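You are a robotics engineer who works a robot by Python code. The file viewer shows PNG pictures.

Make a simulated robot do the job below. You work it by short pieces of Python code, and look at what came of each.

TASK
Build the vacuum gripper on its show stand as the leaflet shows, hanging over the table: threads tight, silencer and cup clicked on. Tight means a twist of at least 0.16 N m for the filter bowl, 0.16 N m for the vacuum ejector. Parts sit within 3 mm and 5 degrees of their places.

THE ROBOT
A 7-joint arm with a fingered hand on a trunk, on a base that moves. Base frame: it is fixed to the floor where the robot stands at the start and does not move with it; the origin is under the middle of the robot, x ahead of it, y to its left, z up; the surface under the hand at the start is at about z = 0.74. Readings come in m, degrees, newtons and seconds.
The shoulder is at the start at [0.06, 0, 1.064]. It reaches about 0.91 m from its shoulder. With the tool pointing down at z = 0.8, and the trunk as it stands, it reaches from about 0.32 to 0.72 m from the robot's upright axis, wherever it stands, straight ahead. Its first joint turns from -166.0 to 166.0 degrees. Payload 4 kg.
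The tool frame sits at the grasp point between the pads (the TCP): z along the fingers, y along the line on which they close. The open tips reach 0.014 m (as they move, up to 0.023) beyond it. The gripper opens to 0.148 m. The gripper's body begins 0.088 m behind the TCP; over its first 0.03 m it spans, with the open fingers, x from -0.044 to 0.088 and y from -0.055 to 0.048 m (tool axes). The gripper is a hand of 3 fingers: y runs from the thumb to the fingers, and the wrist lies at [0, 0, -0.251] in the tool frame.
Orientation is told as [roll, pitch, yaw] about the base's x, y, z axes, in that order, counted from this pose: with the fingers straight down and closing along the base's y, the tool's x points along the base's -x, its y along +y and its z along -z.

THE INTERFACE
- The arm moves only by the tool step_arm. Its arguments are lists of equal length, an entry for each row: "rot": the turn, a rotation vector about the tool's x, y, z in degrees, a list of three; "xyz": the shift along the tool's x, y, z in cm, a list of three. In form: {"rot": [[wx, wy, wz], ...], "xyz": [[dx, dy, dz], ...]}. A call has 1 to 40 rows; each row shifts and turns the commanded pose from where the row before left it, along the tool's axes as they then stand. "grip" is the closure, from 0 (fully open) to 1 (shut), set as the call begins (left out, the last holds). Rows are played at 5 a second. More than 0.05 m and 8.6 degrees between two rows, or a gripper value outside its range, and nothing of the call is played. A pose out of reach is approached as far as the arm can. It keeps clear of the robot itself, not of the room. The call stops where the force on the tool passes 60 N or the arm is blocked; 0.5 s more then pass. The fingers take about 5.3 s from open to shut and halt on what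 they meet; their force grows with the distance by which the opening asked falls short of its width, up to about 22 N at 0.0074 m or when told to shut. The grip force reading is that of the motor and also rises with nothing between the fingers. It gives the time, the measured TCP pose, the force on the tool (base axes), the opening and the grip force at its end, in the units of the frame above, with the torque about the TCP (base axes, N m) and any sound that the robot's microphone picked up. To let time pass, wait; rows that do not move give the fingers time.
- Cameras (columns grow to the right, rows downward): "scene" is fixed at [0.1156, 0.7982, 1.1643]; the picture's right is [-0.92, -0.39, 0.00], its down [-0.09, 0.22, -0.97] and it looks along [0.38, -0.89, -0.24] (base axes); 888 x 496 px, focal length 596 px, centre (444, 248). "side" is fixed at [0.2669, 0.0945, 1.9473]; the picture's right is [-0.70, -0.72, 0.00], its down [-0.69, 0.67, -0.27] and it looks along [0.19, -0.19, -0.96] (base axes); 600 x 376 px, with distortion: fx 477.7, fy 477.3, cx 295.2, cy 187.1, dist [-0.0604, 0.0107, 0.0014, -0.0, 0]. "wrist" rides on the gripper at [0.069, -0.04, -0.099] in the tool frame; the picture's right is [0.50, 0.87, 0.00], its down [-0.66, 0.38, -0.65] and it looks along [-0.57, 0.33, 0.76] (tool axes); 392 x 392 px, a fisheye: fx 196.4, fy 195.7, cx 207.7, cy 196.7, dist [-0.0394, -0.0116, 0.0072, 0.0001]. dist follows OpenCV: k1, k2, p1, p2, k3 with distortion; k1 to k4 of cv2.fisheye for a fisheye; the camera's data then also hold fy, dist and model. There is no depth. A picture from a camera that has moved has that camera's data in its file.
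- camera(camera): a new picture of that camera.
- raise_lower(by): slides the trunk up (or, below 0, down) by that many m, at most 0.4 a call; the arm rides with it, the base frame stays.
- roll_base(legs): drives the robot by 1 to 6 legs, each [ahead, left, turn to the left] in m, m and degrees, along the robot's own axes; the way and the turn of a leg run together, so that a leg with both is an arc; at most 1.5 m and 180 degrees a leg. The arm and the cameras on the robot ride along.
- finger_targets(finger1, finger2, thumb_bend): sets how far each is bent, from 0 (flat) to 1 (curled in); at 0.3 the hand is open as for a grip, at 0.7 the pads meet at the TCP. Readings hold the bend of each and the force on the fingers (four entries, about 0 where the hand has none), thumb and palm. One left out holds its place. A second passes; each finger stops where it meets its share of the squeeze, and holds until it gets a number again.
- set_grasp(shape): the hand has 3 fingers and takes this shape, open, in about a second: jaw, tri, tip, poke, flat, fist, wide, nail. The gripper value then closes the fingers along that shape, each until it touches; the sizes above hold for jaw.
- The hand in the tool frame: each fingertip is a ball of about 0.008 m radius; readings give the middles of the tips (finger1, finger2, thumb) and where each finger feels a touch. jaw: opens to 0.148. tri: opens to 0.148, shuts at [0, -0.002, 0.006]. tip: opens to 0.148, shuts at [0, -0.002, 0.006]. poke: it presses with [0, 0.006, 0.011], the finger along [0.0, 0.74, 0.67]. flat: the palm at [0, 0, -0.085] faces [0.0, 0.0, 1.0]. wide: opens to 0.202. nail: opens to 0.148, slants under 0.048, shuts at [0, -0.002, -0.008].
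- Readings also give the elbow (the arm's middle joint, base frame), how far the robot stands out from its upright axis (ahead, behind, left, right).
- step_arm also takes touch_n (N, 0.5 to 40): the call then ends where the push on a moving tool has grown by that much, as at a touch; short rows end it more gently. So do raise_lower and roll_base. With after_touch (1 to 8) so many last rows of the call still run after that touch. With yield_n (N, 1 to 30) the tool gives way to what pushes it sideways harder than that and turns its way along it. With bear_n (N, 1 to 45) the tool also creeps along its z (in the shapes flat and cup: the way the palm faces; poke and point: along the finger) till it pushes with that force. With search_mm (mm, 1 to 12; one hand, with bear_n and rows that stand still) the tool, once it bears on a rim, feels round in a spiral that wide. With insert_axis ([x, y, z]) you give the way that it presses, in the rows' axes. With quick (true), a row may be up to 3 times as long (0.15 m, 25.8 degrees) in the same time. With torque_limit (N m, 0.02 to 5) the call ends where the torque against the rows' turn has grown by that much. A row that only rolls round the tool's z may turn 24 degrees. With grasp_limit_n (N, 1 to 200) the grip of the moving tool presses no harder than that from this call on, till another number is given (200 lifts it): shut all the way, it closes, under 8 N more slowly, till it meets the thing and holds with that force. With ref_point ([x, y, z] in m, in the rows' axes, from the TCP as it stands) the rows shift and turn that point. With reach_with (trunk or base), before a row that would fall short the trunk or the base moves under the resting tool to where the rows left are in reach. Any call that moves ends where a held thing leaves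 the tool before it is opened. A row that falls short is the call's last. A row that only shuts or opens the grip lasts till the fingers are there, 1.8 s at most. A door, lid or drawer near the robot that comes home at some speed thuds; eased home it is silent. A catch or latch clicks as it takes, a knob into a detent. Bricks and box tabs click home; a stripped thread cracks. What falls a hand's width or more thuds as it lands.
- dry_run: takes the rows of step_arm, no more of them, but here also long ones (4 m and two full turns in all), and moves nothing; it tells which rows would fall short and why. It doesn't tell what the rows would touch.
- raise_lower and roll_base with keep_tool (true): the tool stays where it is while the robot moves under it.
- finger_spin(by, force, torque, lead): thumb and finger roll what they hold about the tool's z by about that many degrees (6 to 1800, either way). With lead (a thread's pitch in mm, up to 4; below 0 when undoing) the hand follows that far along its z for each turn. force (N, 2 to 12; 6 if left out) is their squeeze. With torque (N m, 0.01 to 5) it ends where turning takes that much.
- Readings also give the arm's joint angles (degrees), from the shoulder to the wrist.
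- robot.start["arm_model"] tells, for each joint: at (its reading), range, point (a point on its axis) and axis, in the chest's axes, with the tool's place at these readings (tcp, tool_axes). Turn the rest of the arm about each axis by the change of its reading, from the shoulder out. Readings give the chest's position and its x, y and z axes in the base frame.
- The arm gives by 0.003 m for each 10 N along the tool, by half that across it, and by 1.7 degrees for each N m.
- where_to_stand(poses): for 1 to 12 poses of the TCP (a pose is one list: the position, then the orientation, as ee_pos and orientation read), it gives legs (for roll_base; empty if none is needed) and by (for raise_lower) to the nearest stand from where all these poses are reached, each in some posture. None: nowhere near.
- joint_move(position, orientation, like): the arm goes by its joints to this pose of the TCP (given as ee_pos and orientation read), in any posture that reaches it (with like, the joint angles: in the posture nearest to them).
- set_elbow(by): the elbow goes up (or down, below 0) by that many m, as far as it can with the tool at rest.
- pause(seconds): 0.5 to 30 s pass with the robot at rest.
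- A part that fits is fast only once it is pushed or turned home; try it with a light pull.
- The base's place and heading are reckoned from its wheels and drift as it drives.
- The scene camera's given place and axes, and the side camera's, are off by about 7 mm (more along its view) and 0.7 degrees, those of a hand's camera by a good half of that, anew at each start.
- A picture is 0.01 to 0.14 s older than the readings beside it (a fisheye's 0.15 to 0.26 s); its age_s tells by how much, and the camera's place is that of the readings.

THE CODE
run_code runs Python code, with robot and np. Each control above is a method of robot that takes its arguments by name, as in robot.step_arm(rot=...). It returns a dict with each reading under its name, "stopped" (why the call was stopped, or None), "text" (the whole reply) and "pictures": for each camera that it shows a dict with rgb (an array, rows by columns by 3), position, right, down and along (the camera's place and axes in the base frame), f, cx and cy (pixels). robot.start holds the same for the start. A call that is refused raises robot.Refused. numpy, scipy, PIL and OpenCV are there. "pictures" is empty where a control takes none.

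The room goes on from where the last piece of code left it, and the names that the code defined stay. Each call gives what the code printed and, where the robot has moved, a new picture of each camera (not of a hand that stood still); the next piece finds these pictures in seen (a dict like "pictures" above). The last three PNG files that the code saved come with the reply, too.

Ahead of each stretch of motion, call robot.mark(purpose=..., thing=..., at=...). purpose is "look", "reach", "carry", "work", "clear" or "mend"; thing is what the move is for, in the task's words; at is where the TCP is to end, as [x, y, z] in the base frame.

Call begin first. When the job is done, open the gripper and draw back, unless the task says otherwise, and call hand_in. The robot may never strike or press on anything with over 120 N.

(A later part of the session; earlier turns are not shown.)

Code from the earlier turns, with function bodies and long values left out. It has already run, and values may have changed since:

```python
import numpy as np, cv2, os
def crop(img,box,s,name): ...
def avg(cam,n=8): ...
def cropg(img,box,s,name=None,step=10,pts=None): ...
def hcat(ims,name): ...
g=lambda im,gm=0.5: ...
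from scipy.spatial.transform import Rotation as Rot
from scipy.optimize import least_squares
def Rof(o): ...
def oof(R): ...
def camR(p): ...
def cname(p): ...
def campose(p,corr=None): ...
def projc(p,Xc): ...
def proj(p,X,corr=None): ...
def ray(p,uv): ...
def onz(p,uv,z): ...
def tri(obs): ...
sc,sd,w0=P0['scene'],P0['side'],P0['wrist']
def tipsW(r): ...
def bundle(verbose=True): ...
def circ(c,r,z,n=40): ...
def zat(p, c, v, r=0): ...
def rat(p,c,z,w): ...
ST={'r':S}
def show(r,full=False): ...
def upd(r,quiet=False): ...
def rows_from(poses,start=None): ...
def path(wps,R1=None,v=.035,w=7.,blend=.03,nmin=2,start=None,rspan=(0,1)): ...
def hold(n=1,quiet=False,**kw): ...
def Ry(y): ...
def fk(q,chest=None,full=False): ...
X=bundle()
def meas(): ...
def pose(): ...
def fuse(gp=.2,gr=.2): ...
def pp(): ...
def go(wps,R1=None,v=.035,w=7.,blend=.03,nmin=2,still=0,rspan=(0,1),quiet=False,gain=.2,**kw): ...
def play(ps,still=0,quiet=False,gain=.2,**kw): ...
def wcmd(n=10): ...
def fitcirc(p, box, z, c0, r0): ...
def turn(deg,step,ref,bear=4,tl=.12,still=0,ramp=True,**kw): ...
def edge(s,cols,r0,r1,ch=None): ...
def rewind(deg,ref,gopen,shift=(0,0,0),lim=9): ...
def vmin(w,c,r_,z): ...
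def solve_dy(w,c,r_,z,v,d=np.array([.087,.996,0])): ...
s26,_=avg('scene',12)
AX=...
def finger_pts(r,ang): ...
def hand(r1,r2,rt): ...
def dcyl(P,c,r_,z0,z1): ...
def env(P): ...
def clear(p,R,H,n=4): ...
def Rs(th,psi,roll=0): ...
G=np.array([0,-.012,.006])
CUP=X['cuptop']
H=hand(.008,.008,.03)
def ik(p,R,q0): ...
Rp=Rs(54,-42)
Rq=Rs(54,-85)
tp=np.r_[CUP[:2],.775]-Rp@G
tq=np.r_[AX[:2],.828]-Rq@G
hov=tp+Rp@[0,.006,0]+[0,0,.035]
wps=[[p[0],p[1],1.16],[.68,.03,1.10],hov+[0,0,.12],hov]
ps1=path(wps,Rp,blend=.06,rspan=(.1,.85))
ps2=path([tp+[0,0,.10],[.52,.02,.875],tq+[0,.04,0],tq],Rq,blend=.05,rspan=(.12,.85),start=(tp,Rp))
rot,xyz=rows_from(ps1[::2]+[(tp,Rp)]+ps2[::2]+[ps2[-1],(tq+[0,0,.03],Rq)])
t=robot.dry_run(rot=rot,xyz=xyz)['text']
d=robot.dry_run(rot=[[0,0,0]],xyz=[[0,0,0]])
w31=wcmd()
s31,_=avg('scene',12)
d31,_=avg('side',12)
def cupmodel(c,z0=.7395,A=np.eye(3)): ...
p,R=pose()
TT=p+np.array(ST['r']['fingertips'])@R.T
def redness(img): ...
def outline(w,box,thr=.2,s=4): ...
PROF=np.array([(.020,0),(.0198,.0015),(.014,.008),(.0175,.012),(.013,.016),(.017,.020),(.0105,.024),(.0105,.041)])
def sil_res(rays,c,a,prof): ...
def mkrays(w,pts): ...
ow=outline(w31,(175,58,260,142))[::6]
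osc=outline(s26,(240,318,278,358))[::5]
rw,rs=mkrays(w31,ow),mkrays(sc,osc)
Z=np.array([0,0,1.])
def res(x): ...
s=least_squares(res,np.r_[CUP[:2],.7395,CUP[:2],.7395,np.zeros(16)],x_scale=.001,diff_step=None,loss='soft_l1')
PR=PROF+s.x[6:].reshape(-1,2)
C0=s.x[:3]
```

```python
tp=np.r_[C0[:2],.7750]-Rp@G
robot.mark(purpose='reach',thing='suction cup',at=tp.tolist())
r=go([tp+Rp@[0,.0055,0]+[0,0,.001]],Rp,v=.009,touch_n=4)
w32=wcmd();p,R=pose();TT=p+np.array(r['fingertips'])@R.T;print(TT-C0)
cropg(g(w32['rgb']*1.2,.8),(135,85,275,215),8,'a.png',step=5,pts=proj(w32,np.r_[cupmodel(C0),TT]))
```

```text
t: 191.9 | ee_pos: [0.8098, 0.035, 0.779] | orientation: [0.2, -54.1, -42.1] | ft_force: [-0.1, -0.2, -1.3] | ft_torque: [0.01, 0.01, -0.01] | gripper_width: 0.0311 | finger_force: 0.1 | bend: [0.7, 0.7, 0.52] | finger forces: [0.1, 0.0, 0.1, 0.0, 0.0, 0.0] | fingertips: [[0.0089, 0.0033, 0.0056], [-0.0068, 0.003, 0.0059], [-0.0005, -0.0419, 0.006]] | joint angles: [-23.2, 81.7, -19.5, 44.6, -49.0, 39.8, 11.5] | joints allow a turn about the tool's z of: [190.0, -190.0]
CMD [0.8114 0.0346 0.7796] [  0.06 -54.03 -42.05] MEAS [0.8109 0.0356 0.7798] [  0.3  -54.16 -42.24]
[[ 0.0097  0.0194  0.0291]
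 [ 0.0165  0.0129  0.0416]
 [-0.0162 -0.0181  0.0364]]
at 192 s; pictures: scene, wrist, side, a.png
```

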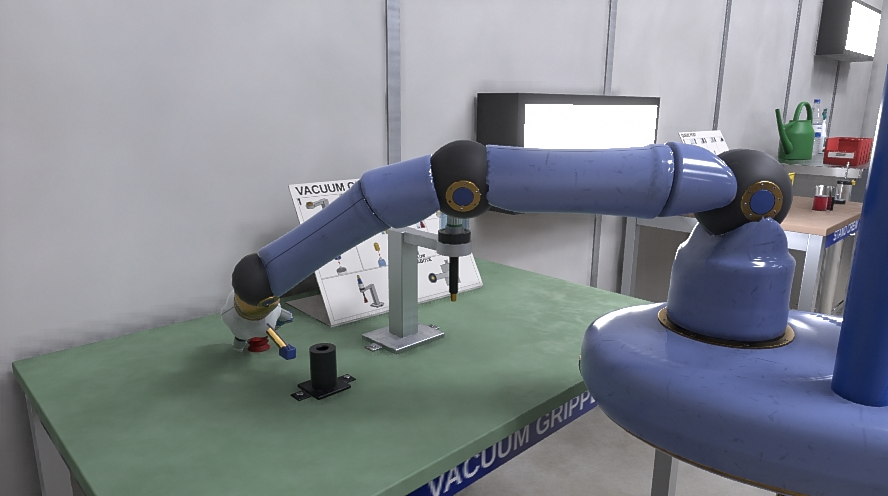

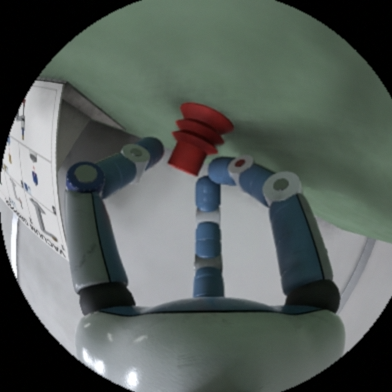

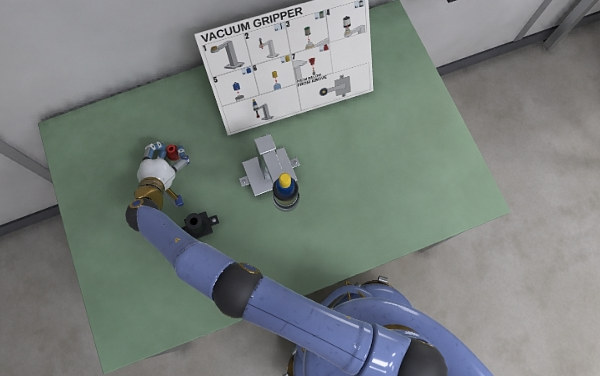

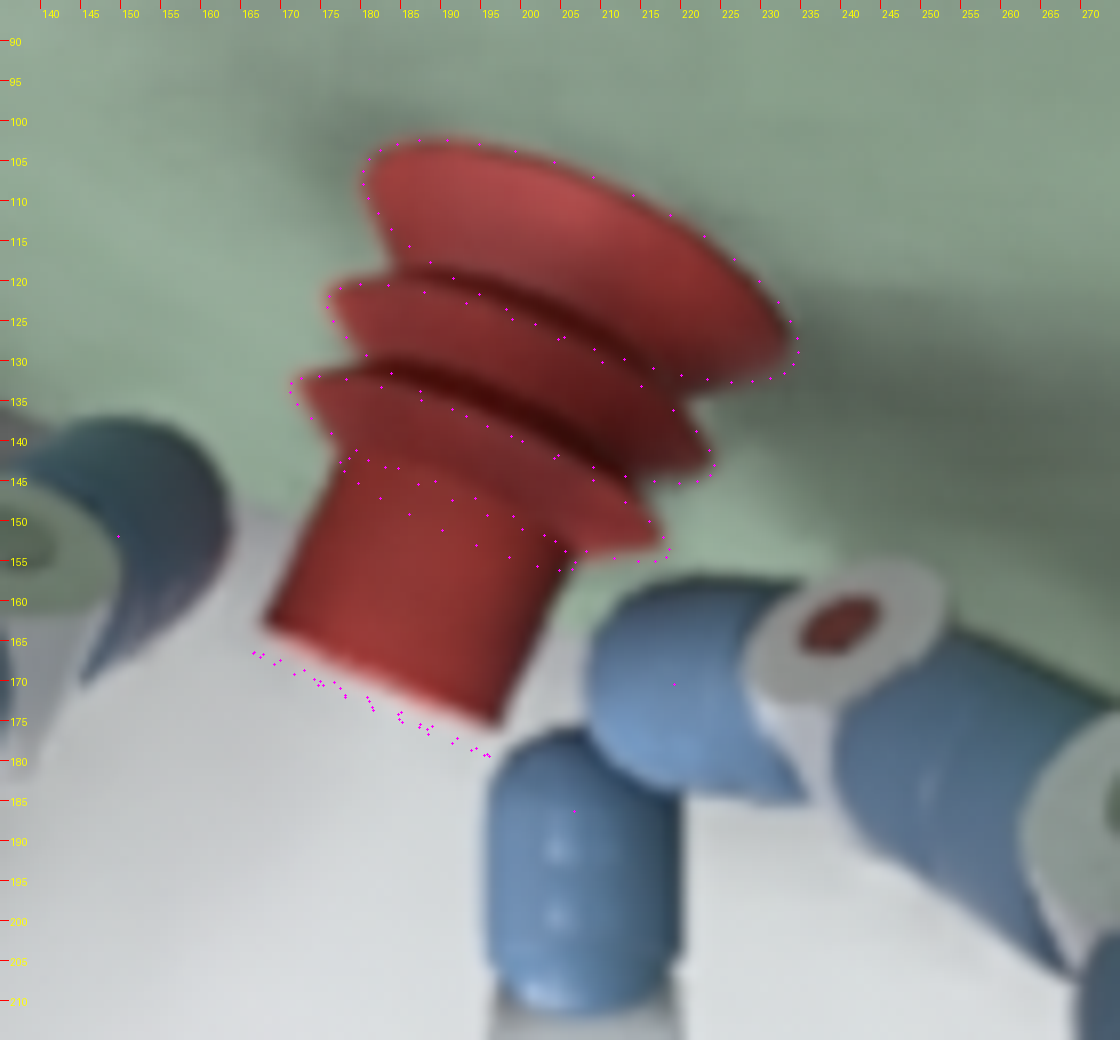

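```python
d32,_=avg('side',12)
rw2=mkrays(w32,outline(w32,(160,95,240,182))[::7])
def res(x):
    pr=PROF+x[6:].reshape(-1,2);pr[0,1]=0
    return np.r_[sil_res(rw,x[3:6],Z,pr)/.25,sil_res(rw2,x[:3],Z,pr)/.25,(x[:3]-x[3:6])/.0005,(x[:2]-CUP[:2])/.003,x[6:]/.001]
s=least_squares(res,np.r_[C0,C0,np.zeros(16)],x_scale=.001,loss='soft_l1')
PR=PROF+s.x[6:].reshape(-1,2);PR[0,1]=0;C1=s.x[:3];print(C1,s.x[3:6],PR.T*1000,np.abs(s.fun).mean())
f=np.array([np.cos(np.radians(-42)),np.sin(np.radians(-42)),0]);l=np.cross(Z,f)
print('tips ahead,left,up',(TT-C1)@np.array([f,l,Z]).T*1000)
cropg(d32['rgb'],(135,130,200,180),16,'a.png',step=5,pts=proj(d32,np.r_[TT,[CUP],[C1+[0,0,.039]]]))
```

```text
[0.8046 0.0168 0.7387] [0.8043 0.0175 0.7401] [[21.4776 19.3688 12.1986 17.339  11.1926 16.25   10.2214 10.2652]
 [ 0.     -0.0669  8.0081 11.6771 15.5893 19.6099 23.8894 39.3817]] 0.3684667449279387
tips ahead,left,up [[ -7.5123  21.0547  30.3588]
 [  1.9515  20.7472  42.8892]
 [ -1.6669 -24.1497  37.704 ]]
at 192 s; pictures: a.png
```

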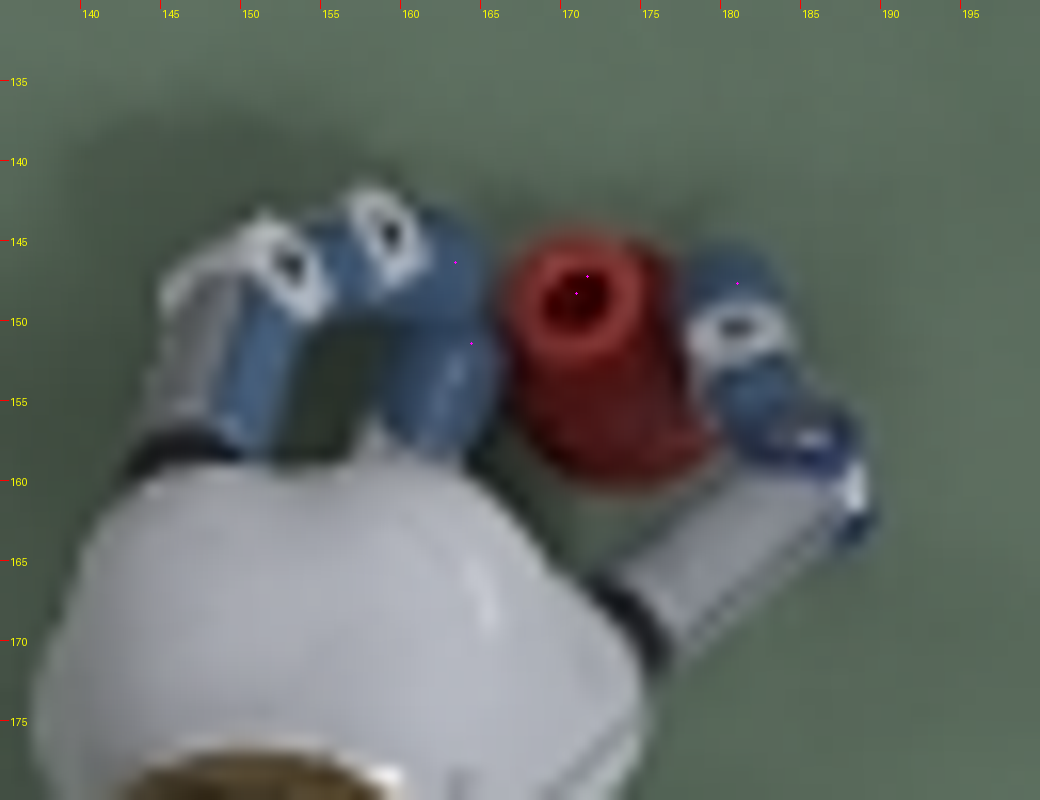

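```python
p,R=pose();q=p+f*.0020-l*.0042-Z*.0018
robot.mark(purpose='reach',thing='suction cup',at=q.tolist())
go([q],R,nmin=3)
r=upd(robot.finger_targets(thumb_bend=.70))
if max(r['finger forces'])<6: r=hold(4)
w33=wcmd();p,R=pose();TT=p+np.array(r['fingertips'])@R.T;print((TT-C1)@np.array([f,l,Z]).T*1000)
d33,_=avg('side',12)
cropg(g(w33['rgb']*1.2,.8),(135,85,275,215),8,'a.png',step=5,pts=proj(w33,np.r_[cupmodel(C1,C1[2]),TT]))
cropg(d33['rgb'],(135,130,200,180),16,'b.png',step=5,pts=proj(d33,np.r_[TT,[CUP]]))
```

```text
t: 192.8 | ee_pos: [0.8095, 0.032, 0.7763] | orientation: [0.2, -54.1, -42.1] | ft_force: [-0.2, 1.1, 0.6] | ft_torque: [0.05, 0.02, 0.0] | gripper_width: 0.0312 | finger_force: 0.0 | bend: [0.7, 0.7, 0.52] | finger forces: [0.0, 0.1, 0.1, 0.0, 0.1, 0.0] | fingertips: [[0.0066, 0.0042, 0.0064], [-0.0068, 0.003, 0.0059], [-0.0005, -0.0419, 0.006]] | joint angles: [-23.3, 81.2, -20.1, 46.3, -49.4, 38.6, 12.4] | joints allow a turn about the tool's z of: [190.0, -190.0]
CMD [0.81   0.0303 0.7777] [  0.1  -54.05 -42.09] MEAS [0.8097 0.0311 0.7774] [  0.28 -54.13 -42.25]
t: 194.1 | ee_pos: [0.8094, 0.0306, 0.7777] | orientation: [0.2, -54.1, -42.1] | ft_force: [0.1, -0.4, 1.1] | mean force: [-0.03, 0.17, 0.39] | ft_torque: [0.01, -0.02, 0.01] | gripper_width: 0.0196 | finger_force: 4.2 | bend: [0.7, 0.69, 0.64] | finger forces: [3.5, 1.7, 0.1, 0.1, 3.6, 0.0] | fingertips: [[0.0071, 0.0064, 0.0057], [-0.0072, 0.0052, 0.006], [-0.0007, -0.0276, 0.0098]] | touch: [[0.0092, 0.0023, 0.0095], [-0.005, 0.002, 0.0049], [0.0017, -0.0231, 0.0091]] | joint angles: [-23.3, 81.2, -20.1, 46.3, -49.4, 38.6, 12.4]
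t: 195.0 | ee_pos: [0.809, 0.0298, 0.7786] | orientation: [0.2, -54.1, -42.1] | ft_force: [0.2, -0.1, 2.4] | mean force: [-0.13, -0.55, 2.31] | ft_torque: [-0.03, -0.07, -0.01] | gripper_width: 0.0181 | finger_force: 8.0 | bend: [0.7, 0.7, 0.64] | finger forces: [6.0, 3.6, 0.0, 0.0, 6.4, 0.1] | fingertips: [[0.0062, 0.0038, 0.0067], [-0.0065, 0.0032, 0.0058], [-0.0002, -0.0283, 0.0114]] | touch: [[0.0082, 0.0016, 0.0098], [-0.0033, 0.0005, 0.0038], [0.002, -0.0231, 0.0084]] | joint angles: [-23.3, 81.2, -20.0, 46.3, -49.4, 38.6, 12.4] | joints allow a turn about the tool's z of: [190.0, -190.0]
[[ -3.221   17.4525  30.0301]
 [  3.5059  16.8406  40.8391]
 [  4.3394 -14.6505  32.4177]]
at 195 s; pictures: scene, wrist, side, a.png, b.png
```

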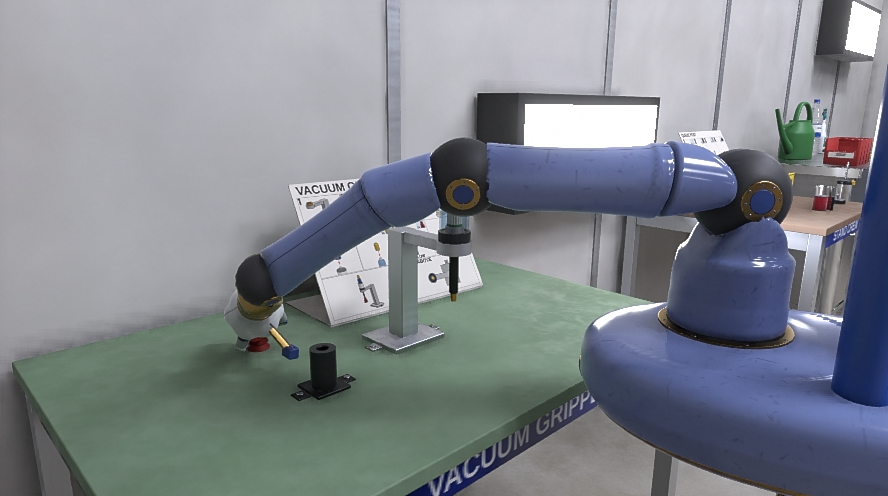

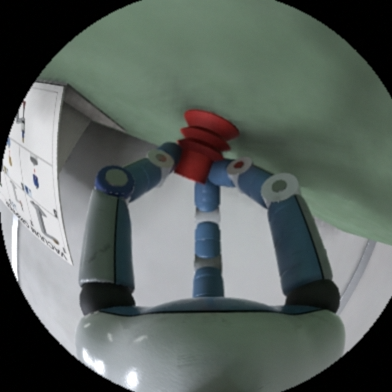

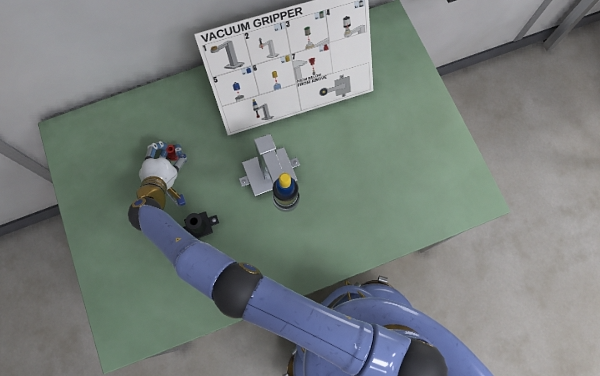

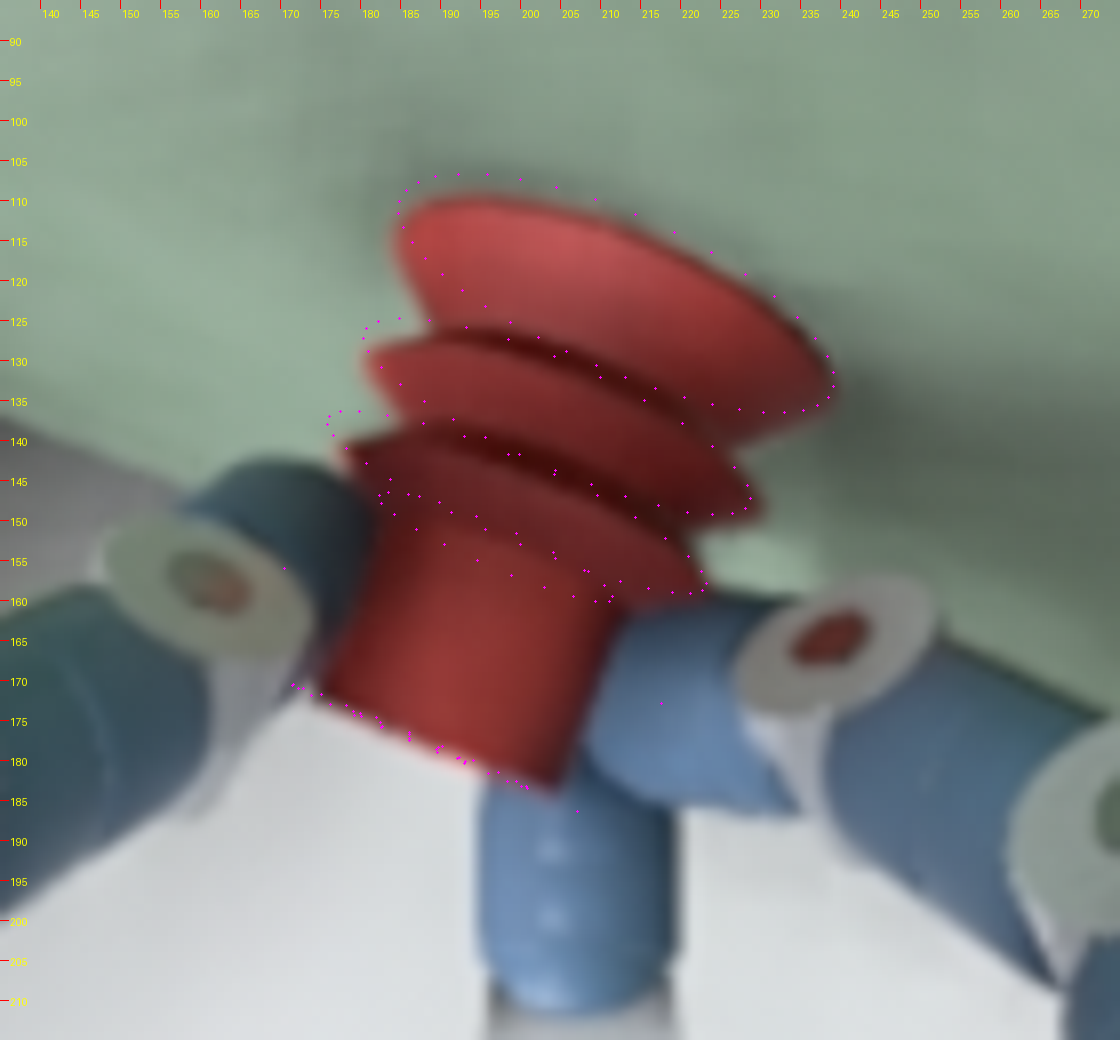

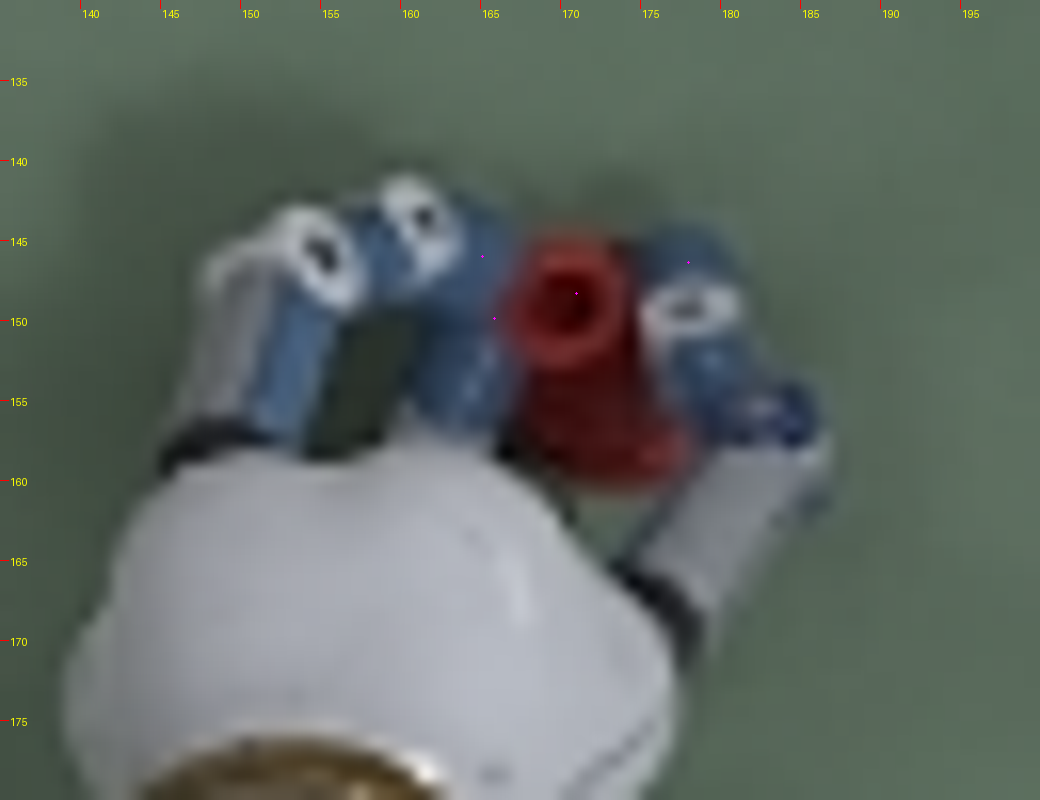

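```python
def fitcup(w,box,c0,excl=None,thr=.2):
    pts=outline(w,box,thr)[::6]
    if excl is not None: pts=pts[~excl(pts)]
    rr=mkrays(w,pts)
    def ax(x): a=np.array([x[3],x[4],1.]);return a/np.linalg.norm(a)
    s=least_squares(lambda x:sil_res(rr,x[:3]-ax(x)*PR[-1,1],ax(x),PR)/.2,np.r_[c0,0,0],x_scale=[.001]*3+[.03]*2,loss='soft_l1')
    s=least_squares(lambda x:sil_res(rr,x[:3]-ax(x)*PR[-1,1],ax(x),PR)/.2,s.x,x_scale=[.001]*3+[.03]*2,loss='cauchy')
    return s.x[:3],ax(s.x),np.median(np.abs(s.fun))*.2
def inhand(w):
    p,R=pose();t,a,e=fitcup(w,(165,98,255,195),p+R@G+[0,0,.005])
    print('top world',t,'axis',a,'| tool top',R.T@(t-p)*1000,'axis',R.T@a,'res',round(e,2));return t,a
inhand(w33)
p,R=pose()
robot.mark(purpose='carry',thing="suction cup under the stem's nipple",at=tq.tolist())
r=go([p+[0,0,.025]],R,v=.008,still=1)
w34=wcmd();t34,a34=inhand(w34)
cropg(g(w34['rgb']*1.2,.8),(135,85,275,215),8,'a.png',step=5)
```

```text
top world [0.8054 0.0188 0.7796] axis [0.0261 0.0375 0.999 ] | tool top [ -4.0486 -11.5986   2.3434] axis [-0.8053  0.0464 -0.591 ] res 0.07
t: 196.5 | ee_pos: [0.8107, 0.0331, 0.803] | orientation: [0.2, -54.1, -42.1] | ft_force: [-0.2, 0.0, 0.4] | ft_torque: [0.06, -0.01, -0.01] | gripper_width: 0.0178 | finger_force: 8.1 | bend: [0.7, 0.7, 0.64] | finger forces: [6.1, 3.8, 0.0, 0.0, 6.6, 0.1] | fingertips: [[0.0072, 0.0042, 0.006], [-0.0065, 0.0032, 0.0058], [-0.0002, -0.0283, 0.0114]] | touch: [[0.0061, -0.0001, 0.008], [-0.003, -0.0012, 0.0041], [0.0018, -0.0232, 0.0083]] | joint angles: [-23.4, 78.0, -19.6, 48.1, -49.0, 39.2, 10.5] | joints allow a turn about the tool's z of: [200.0, -190.0]
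CMD [0.8102 0.0307 0.8029] [  0.14 -54.07 -42.1 ] MEAS [0.8109 0.0322 0.8036] [  0.26 -54.14 -42.17]
top world [0.8051 0.0193 0.8043] axis [0.0447 0.0557 0.9974] | tool top [ -3.44  -11.795   2.274] axis [-0.8052  0.0727 -0.5885] res 0.06
at 197 s; pictures: scene, wrist, side, a.png
```

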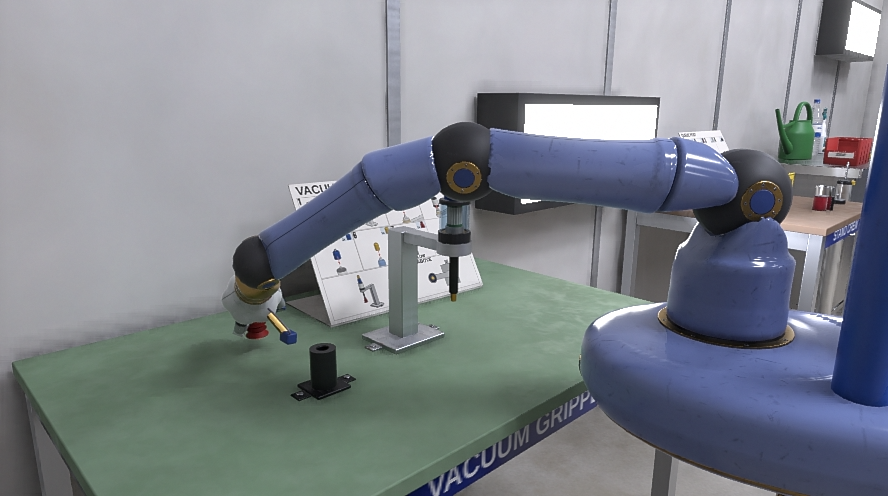

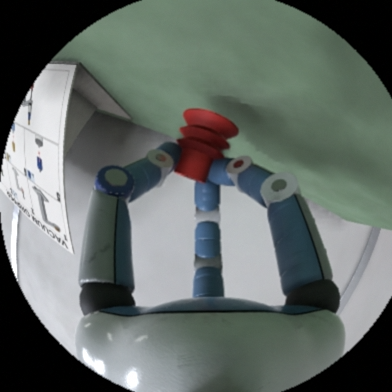

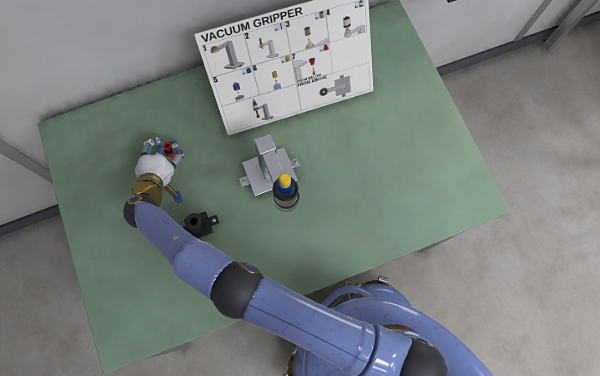

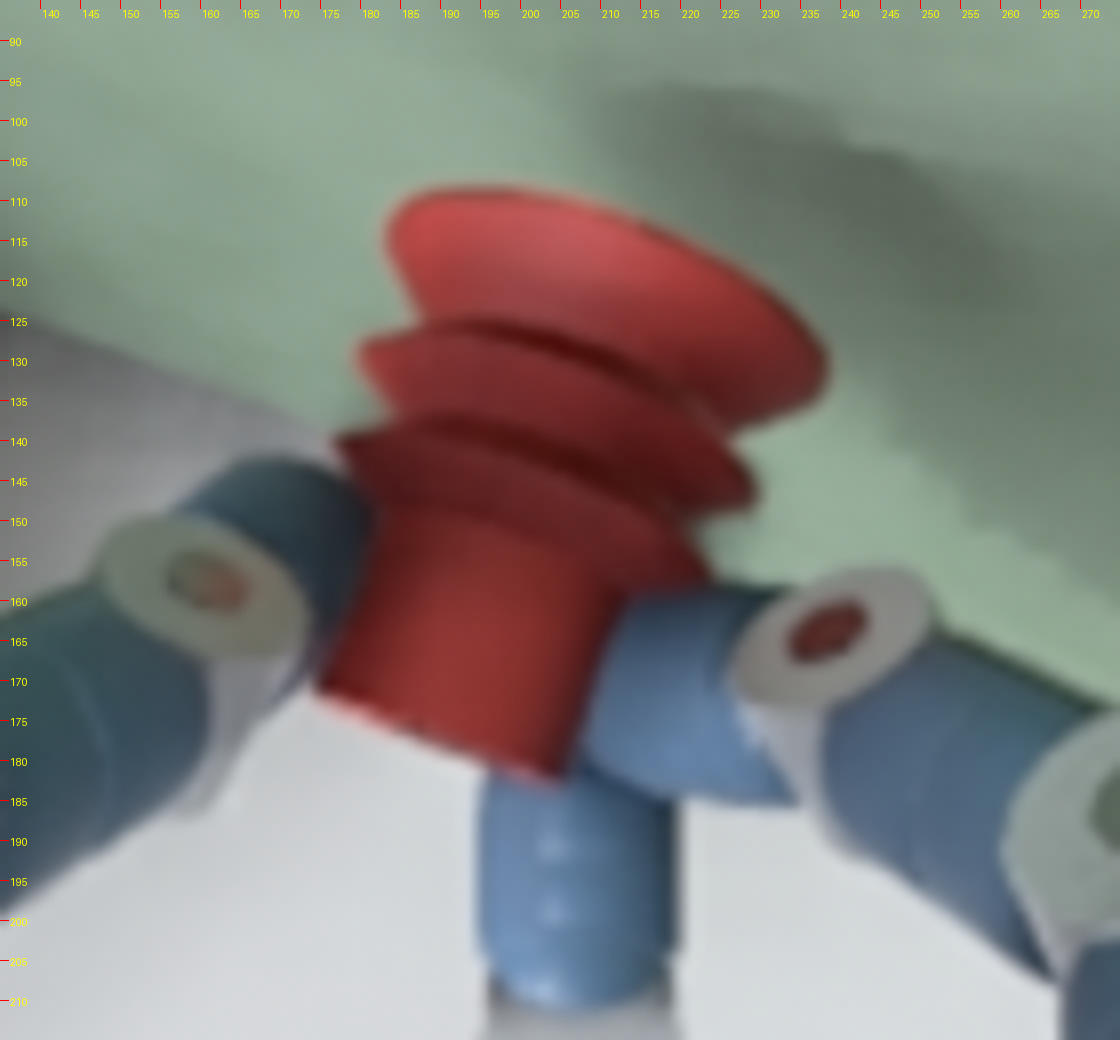

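```python
p,R=pose();TOP=R.T@(t34-p);AT=R.T@a34
def upright(R,AT,k=1):
    a=R@AT;v=np.cross(a,Z);return Rot.from_rotvec(k*v/np.linalg.norm(v)*np.arcsin(np.linalg.norm(v))).as_matrix()@R
AX=np.array([.4678,-.0765,0])
for psi in (-70,-78,-85):
    Rq=upright(Rs(54,psi),AT);print(psi,[c for c in clear(np.r_[AX[:2],.860]-Rq@TOP,Rq,H,6)])
Rq=upright(Rs(54,-78),AT);tq=np.r_[AX[:2],.834]-Rq@TOP
wps=[p+[0,0,.075],[.52,.025,.872],tq+[-.005,.04,0],tq]
ps=path(wps,Rq,blend=.05,v=.028,rspan=(.1,.85));print(len(ps),sorted(clear(a,b,H,1)[0] for a,b in ps)[:4])
rot,xyz=rows_from(ps);t=robot.dry_run(rot=rot,xyz=xyz)['text'];print(t)
if t.startswith('every row'):
    robot.mark(purpose='carry',thing="suction cup under the stem's nipple",at=tq.tolist())
    r=play(ps,still=1)
    w35=wcmd();s35,_=avg('scene',12);d35,_=avg('side',12);t35,a35=inhand(w35)
    def stemmodel(c): return np.concatenate([circ(c,r_,z+c[2],n) for r_,z,n in ((.0045,.8442,12),(.0045,.858,12),(.007,.858,16),(.007,.9287,16),(.0287,.9287,60))])
    cropg(g(w35['rgb']*1.2,.8),(105,95,265,315),5,'a.png',step=5,pts=proj(w35,stemmodel(AX)))
    hcat([cropg(s35['rgb'],(410,240,520,345),7),cropg(d35['rgb'],(245,165,315,260),9)],'b.png')
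```

```text
-70 [(0.5, 'f2', 'stem'), (2.7, 'th', 'stem'), (3.4, 'f1', 'stem'), (3.5, 'f2', 'stack'), (11.3, 'f2', 'arm'), (22.6, 'body', 'stack')]
-78 [(0.5, 'f2', 'stem'), (2.7, 'th', 'stem'), (3.4, 'f1', 'stem'), (3.5, 'f2', 'stack'), (10.3, 'f2', 'arm'), (22.6, 'body', 'stack')]
-85 [(0.5, 'f2', 'stem'), (2.7, 'th', 'stem'), (3.4, 'f1', 'stem'), (3.5, 'f2', 'stack'), (9.0, 'f2', 'arm'), (22.6, 'body', 'stack')]
23 [(7.5, 'f2', 'stem'), (7.7, 'f2', 'stem'), (8.2, 'f2', 'stem'), (13.3, 'f2', 'stem')]
every row is in reach
fingertips at the last pose, as now bent (base frame): [[0.483, -0.071, 0.825], [0.483, -0.079, 0.836], [0.453, -0.085, 0.826]]
t: 201.7 | ee_pos: [0.477, -0.0715, 0.8343] | orientation: [6.8, -53.5, -83.3] | ft_force: [0.0, -0.4, -0.2] | ft_torque: [0.01, -0.03, 0.03] | gripper_width: 0.0178 | finger_force: 8.0 | bend: [0.7, 0.7, 0.64] | finger forces: [6.0, 3.8, 0.0, 0.0, 6.5, 0.1] | fingertips: [[0.007, 0.0029, 0.0065], [-0.0065, 0.0032, 0.0058], [-0.0002, -0.0283, 0.0114]] | touch: [[0.0059, -0.0004, 0.0073], [-0.0027, -0.0013, 0.004], [0.002, -0.0231, 0.0083]] | joint angles: [-50.1, 51.4, -36.7, 119.8, -48.9, 34.3, 58.3] | joints allow a turn about the tool's z of: [210.0, -250.0]
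CMD [ 0.4784 -0.0705  0.8336] [  6.98 -53.6  -83.62] MEAS [ 0.4776 -0.0717  0.8345] [  6.74 -53.48 -83.34]
top world [ 0.4683 -0.0779  0.834 ] axis [ 0.005  -0.0047  1.    ] | tool top [ -3.9869 -11.3359   3.4132] axis [-0.808   0.076  -0.5843] res 0.07
at 202 s; pictures: scene, wrist, side, a.png, b.png
```

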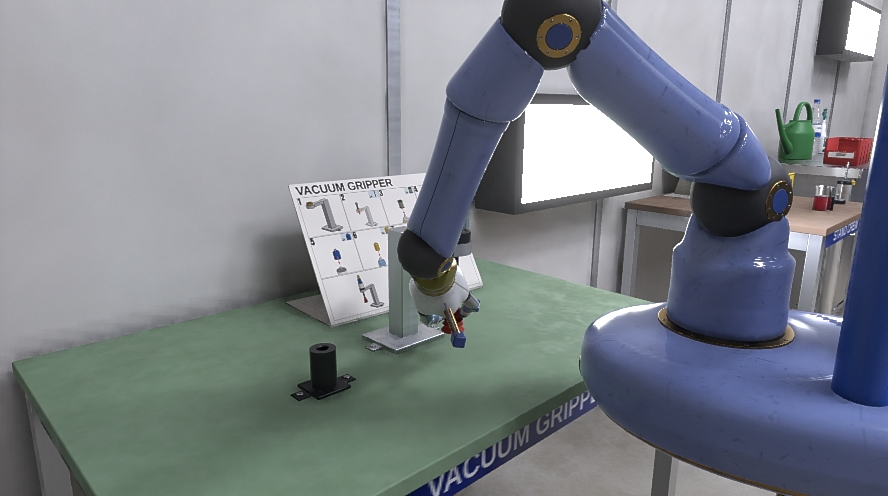

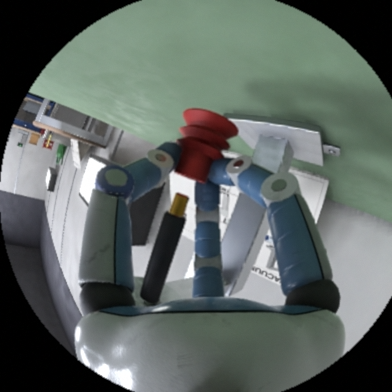

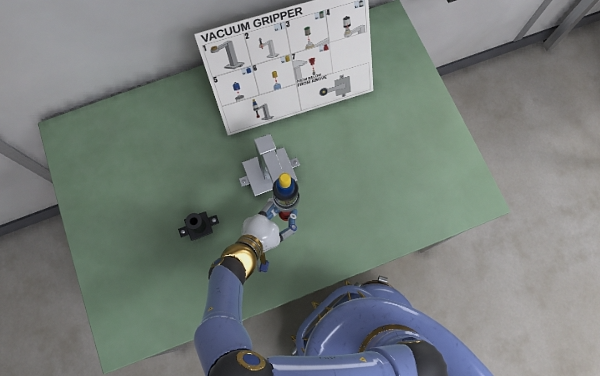

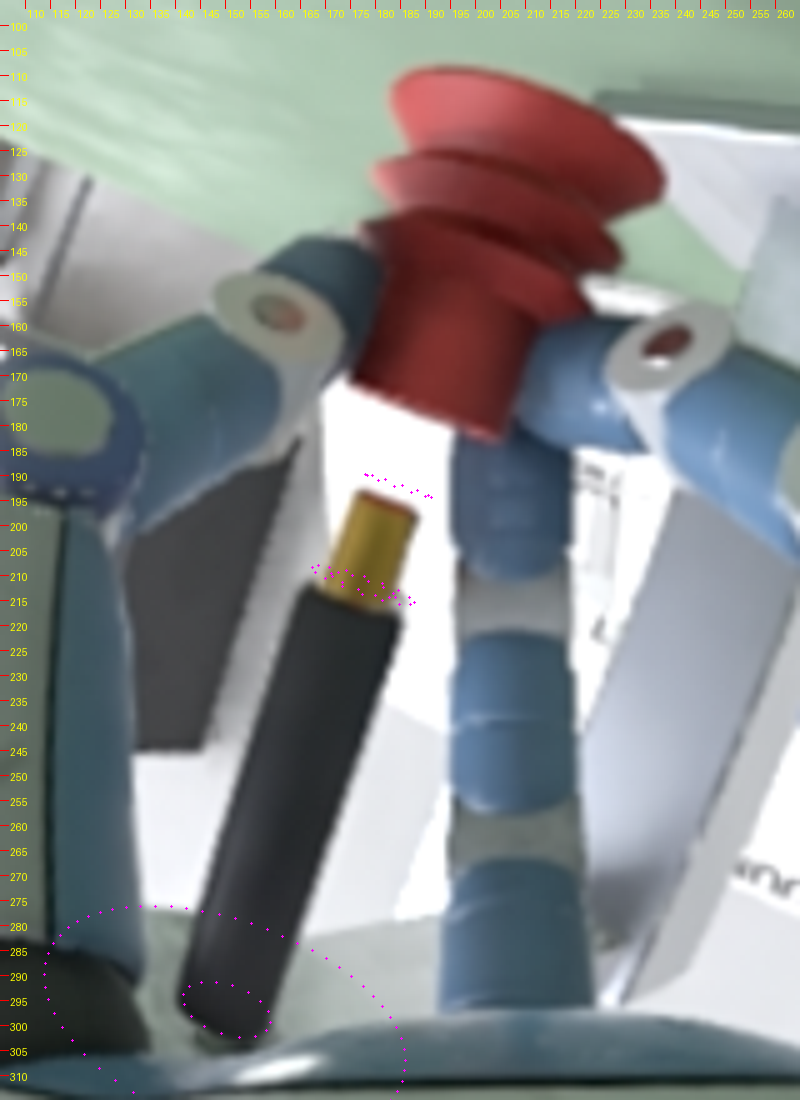

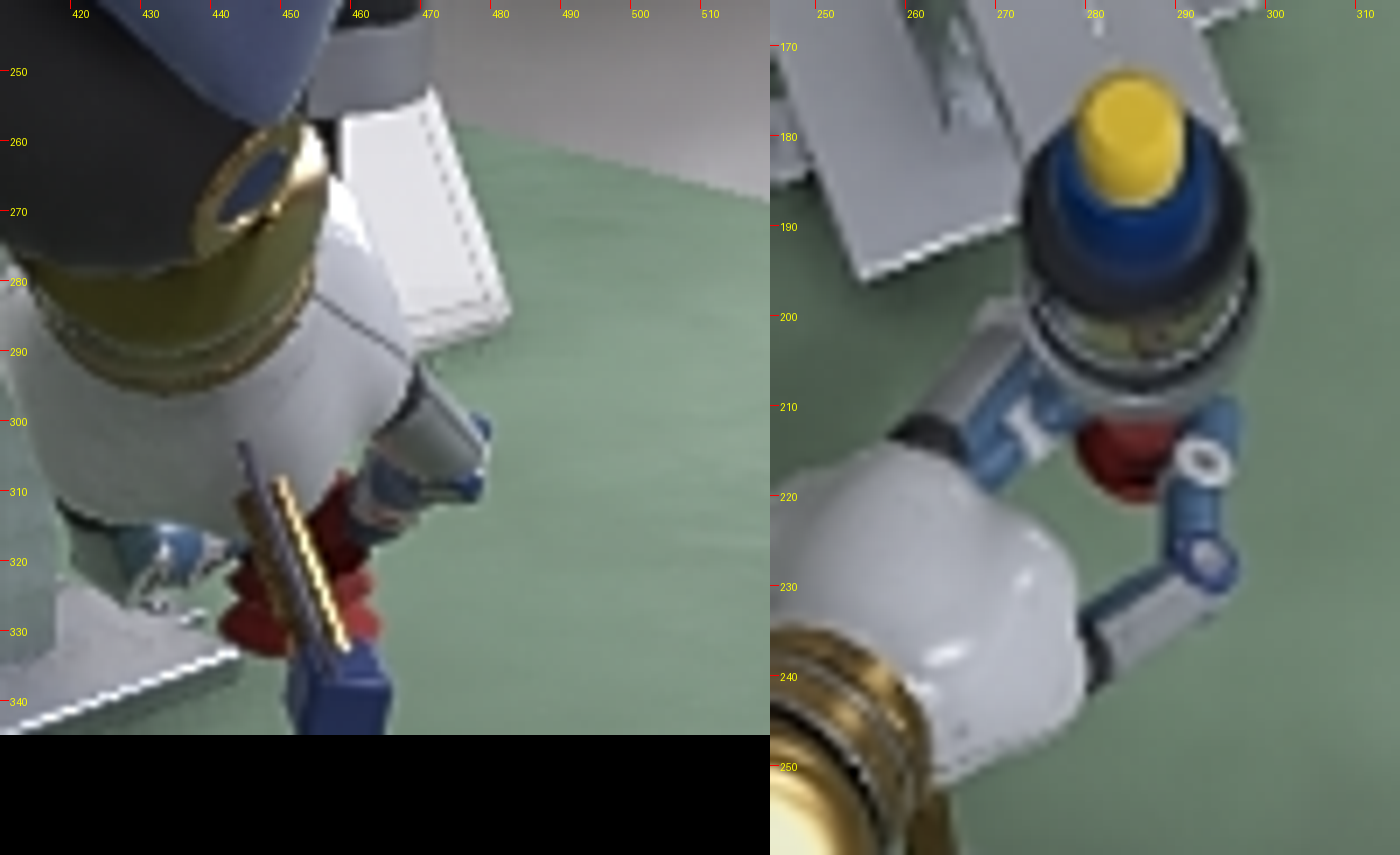

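```python
d35,_=avg('side',24)
BU=X['bush'].copy();BU[2]=0
zl=zat(sc,BU,333.8,.02);print('lip z',zl)
hcat([cropg(g(d35['rgb']*1.2,.7),(268,168,304,226),19,step=5,pts=proj(d35,np.r_[circ(BU,.02,zl),circ(BU,.0287,.947),circ(BU,.008,1.088,16),circ(BU,.0255,1.015)])),cropg(g(sd['rgb']*1.2,.7),(158,135,194,168),19,step=5,pts=proj(sd,circ(CUP,.02,.7395)))],'a.png')
def lipfit(img,box,z,c0,sel):
    o=outline(img,box,.15);o=o[sel(o)][::2];P=np.array([onz(img,q,z)[:2] for q in o])
    s=least_squares(lambda x:(np.linalg.norm(P-x[:2],axis=1)-x[2])*1000,np.r_[c0[:2],.02],x_scale=.001)
    return P,s.x
P0_,x0=lipfit(sd,(160,138,190,166),.7395,CUP,lambda o:((o[:,0]-173.7)*.55+(o[:,1]-152.8)*.83)>-1);print('cup on table',x0,CUP)
P1_,x1=lipfit(d35,(275,208,296,225),zl,BU,lambda o:(o[:,1]>213)&(o[:,0]<287.5));print('cup now',x1)
for r_ in (x0[2],.0195,.02,.0205):
    s=least_squares(lambda x:(np.linalg.norm(P1_-x,axis=1)-r_)*1000,BU[:2],x_scale=.001);print(r_,s.x,s.x-BU[:2])
print('sil top',onz(d35,(284.9,177.6),1.088),'bush',onz(sd,(286.0,194.9),.9632))
cropg(w35['rgb'],(155,160,215,230),15,'b.png',step=5,pts=proj(w35,np.array([t35+[0,0,z] for z in np.arange(0,.04,.002)])))
```

```text
lip z 0.793398862239902
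cup on table [0.8027 0.0209 0.0198] [0.8024 0.0202 0.7803]
cup now [ 0.4673 -0.071   0.0165]
0.019786458730979804 [ 0.4676 -0.0748] [0.0003 0.0005]
0.0195 [ 0.4676 -0.0744] [0.0002 0.0008]
0.02 [ 0.4677 -0.075 ] [0.0003 0.0002]
0.0205 [ 0.4677 -0.0756] [ 0.0003 -0.0003]
sil top [ 0.467  -0.0759  1.088 ] bush [ 0.4673 -0.0754  0.9632]
at 202 s; pictures: a.png, b.png
```

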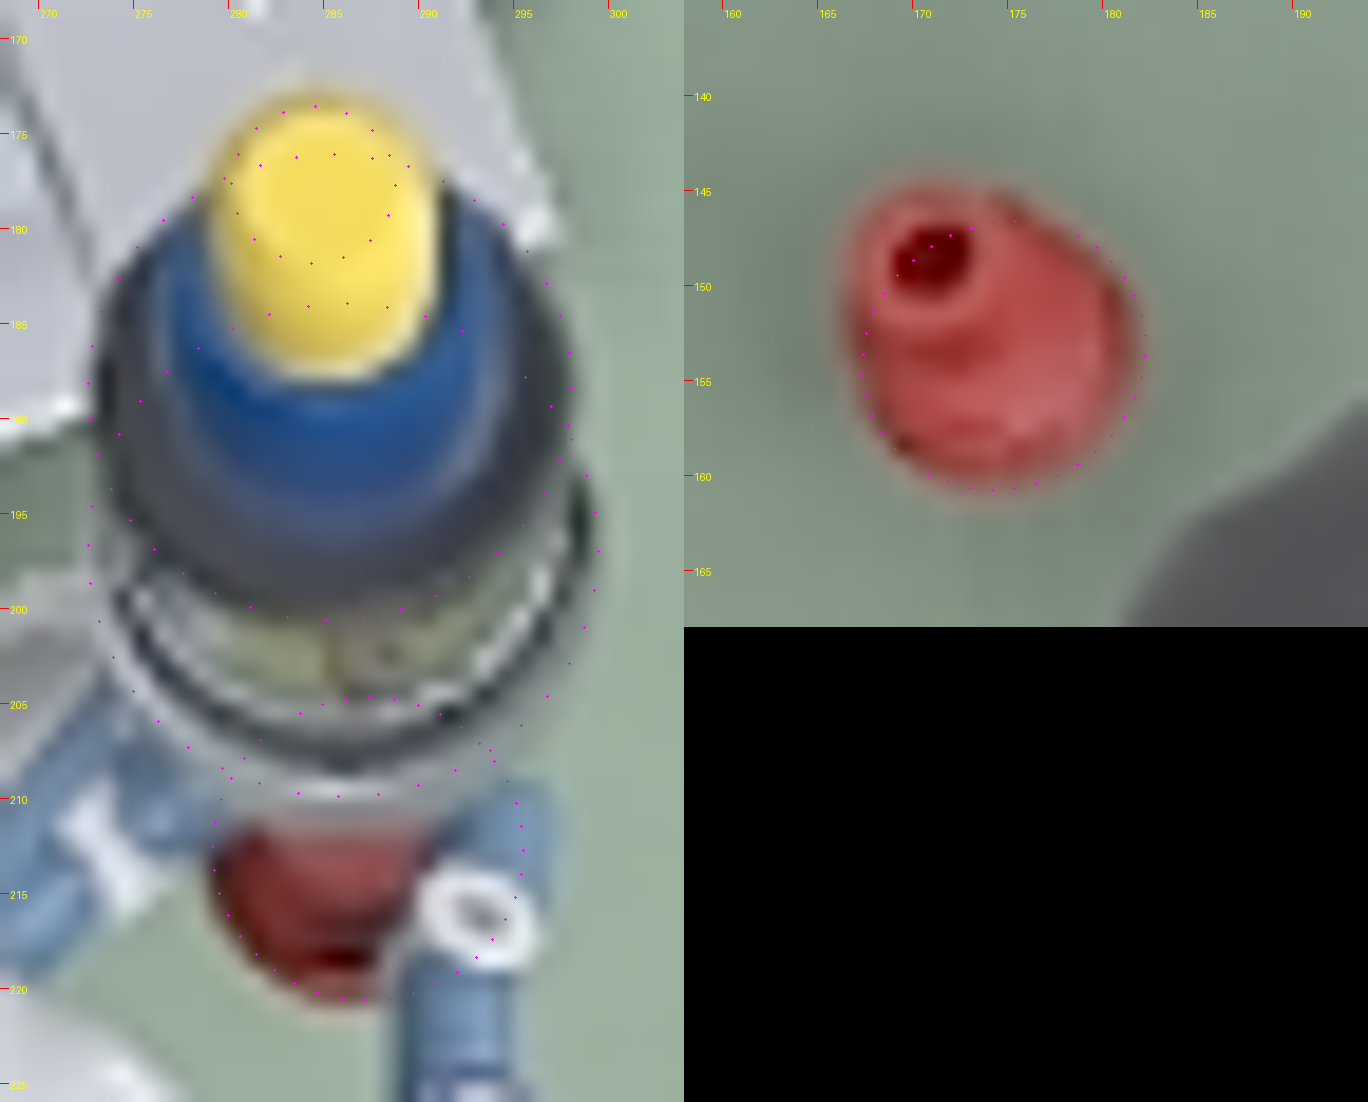

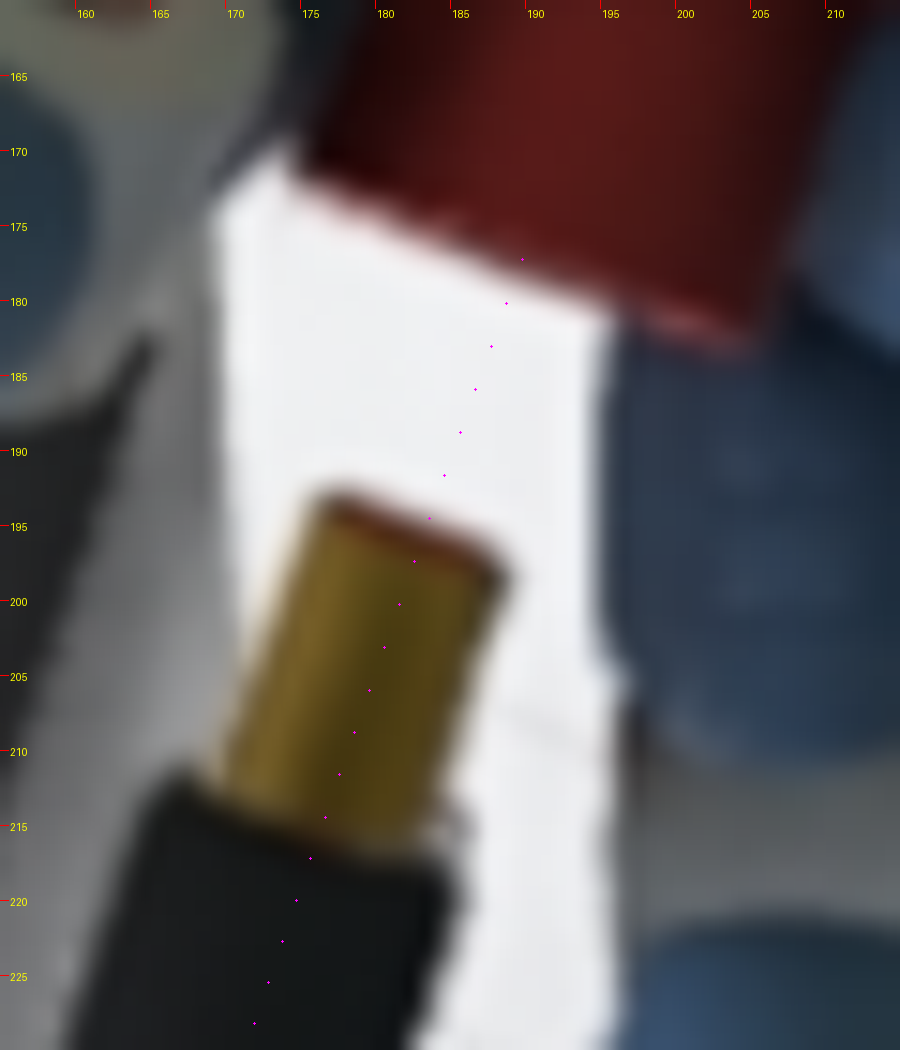

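```python
p,R=pose();q=p+[-.0004,-.0004,0]
robot.mark(purpose='work',thing="suction cup: click it onto the stem's nipple",at=(q+[0,0,.028]).tolist())
r=go([q+[0,0,.005],q+[0,0,.028]],R,v=.0025,blend=.003,touch_n=6)
w36=wcmd();t36,a36=inhand(w36)
cropg(g(w36['rgb']*1.2,.8),(105,95,265,315),5,'a.png',step=10)
```

```text
t: 205.4 | ee_pos: [0.4796, -0.0702, 0.8613] | orientation: [6.8, -53.3, -83.3] | ft_force: [-0.1, -0.8, -4.2] | ft_torque: [0.03, -0.05, 0.01] | gripper_width: 0.0178 | finger_force: 6.4 | bend: [0.69, 0.7, 0.64] | finger forces: [3.9, 2.2, 0.0, 0.0, 6.2, 0.0] | fingertips: [[0.0083, 0.0033, 0.0067], [-0.0065, 0.0022, 0.0061], [-0.0003, -0.029, 0.0111]] | touch: [[0.0063, -0.0028, 0.0077], [-0.003, -0.0021, 0.005], [0.0024, -0.0243, 0.0076]] | joint angles: [-50.4, 46.8, -37.7, 120.6, -49.0, 36.7, 55.2] | joints allow a turn about the tool's z of: [210.0, -240.0] | heard: snap
CMD [ 0.4783 -0.0711  0.8617] [  6.97 -53.56 -83.6 ] MEAS [ 0.4793 -0.0716  0.8617] [  6.92 -53.4  -83.52]
top world [ 0.4668 -0.0768  0.8606] axis [ 0.0379 -0.0958  0.9947] | tool top [ -1.7403 -12.4747   2.6513] axis [-0.8592  0.0888 -0.5038] res 0.17
at 205 s; pictures: scene, wrist, side, a.png
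```

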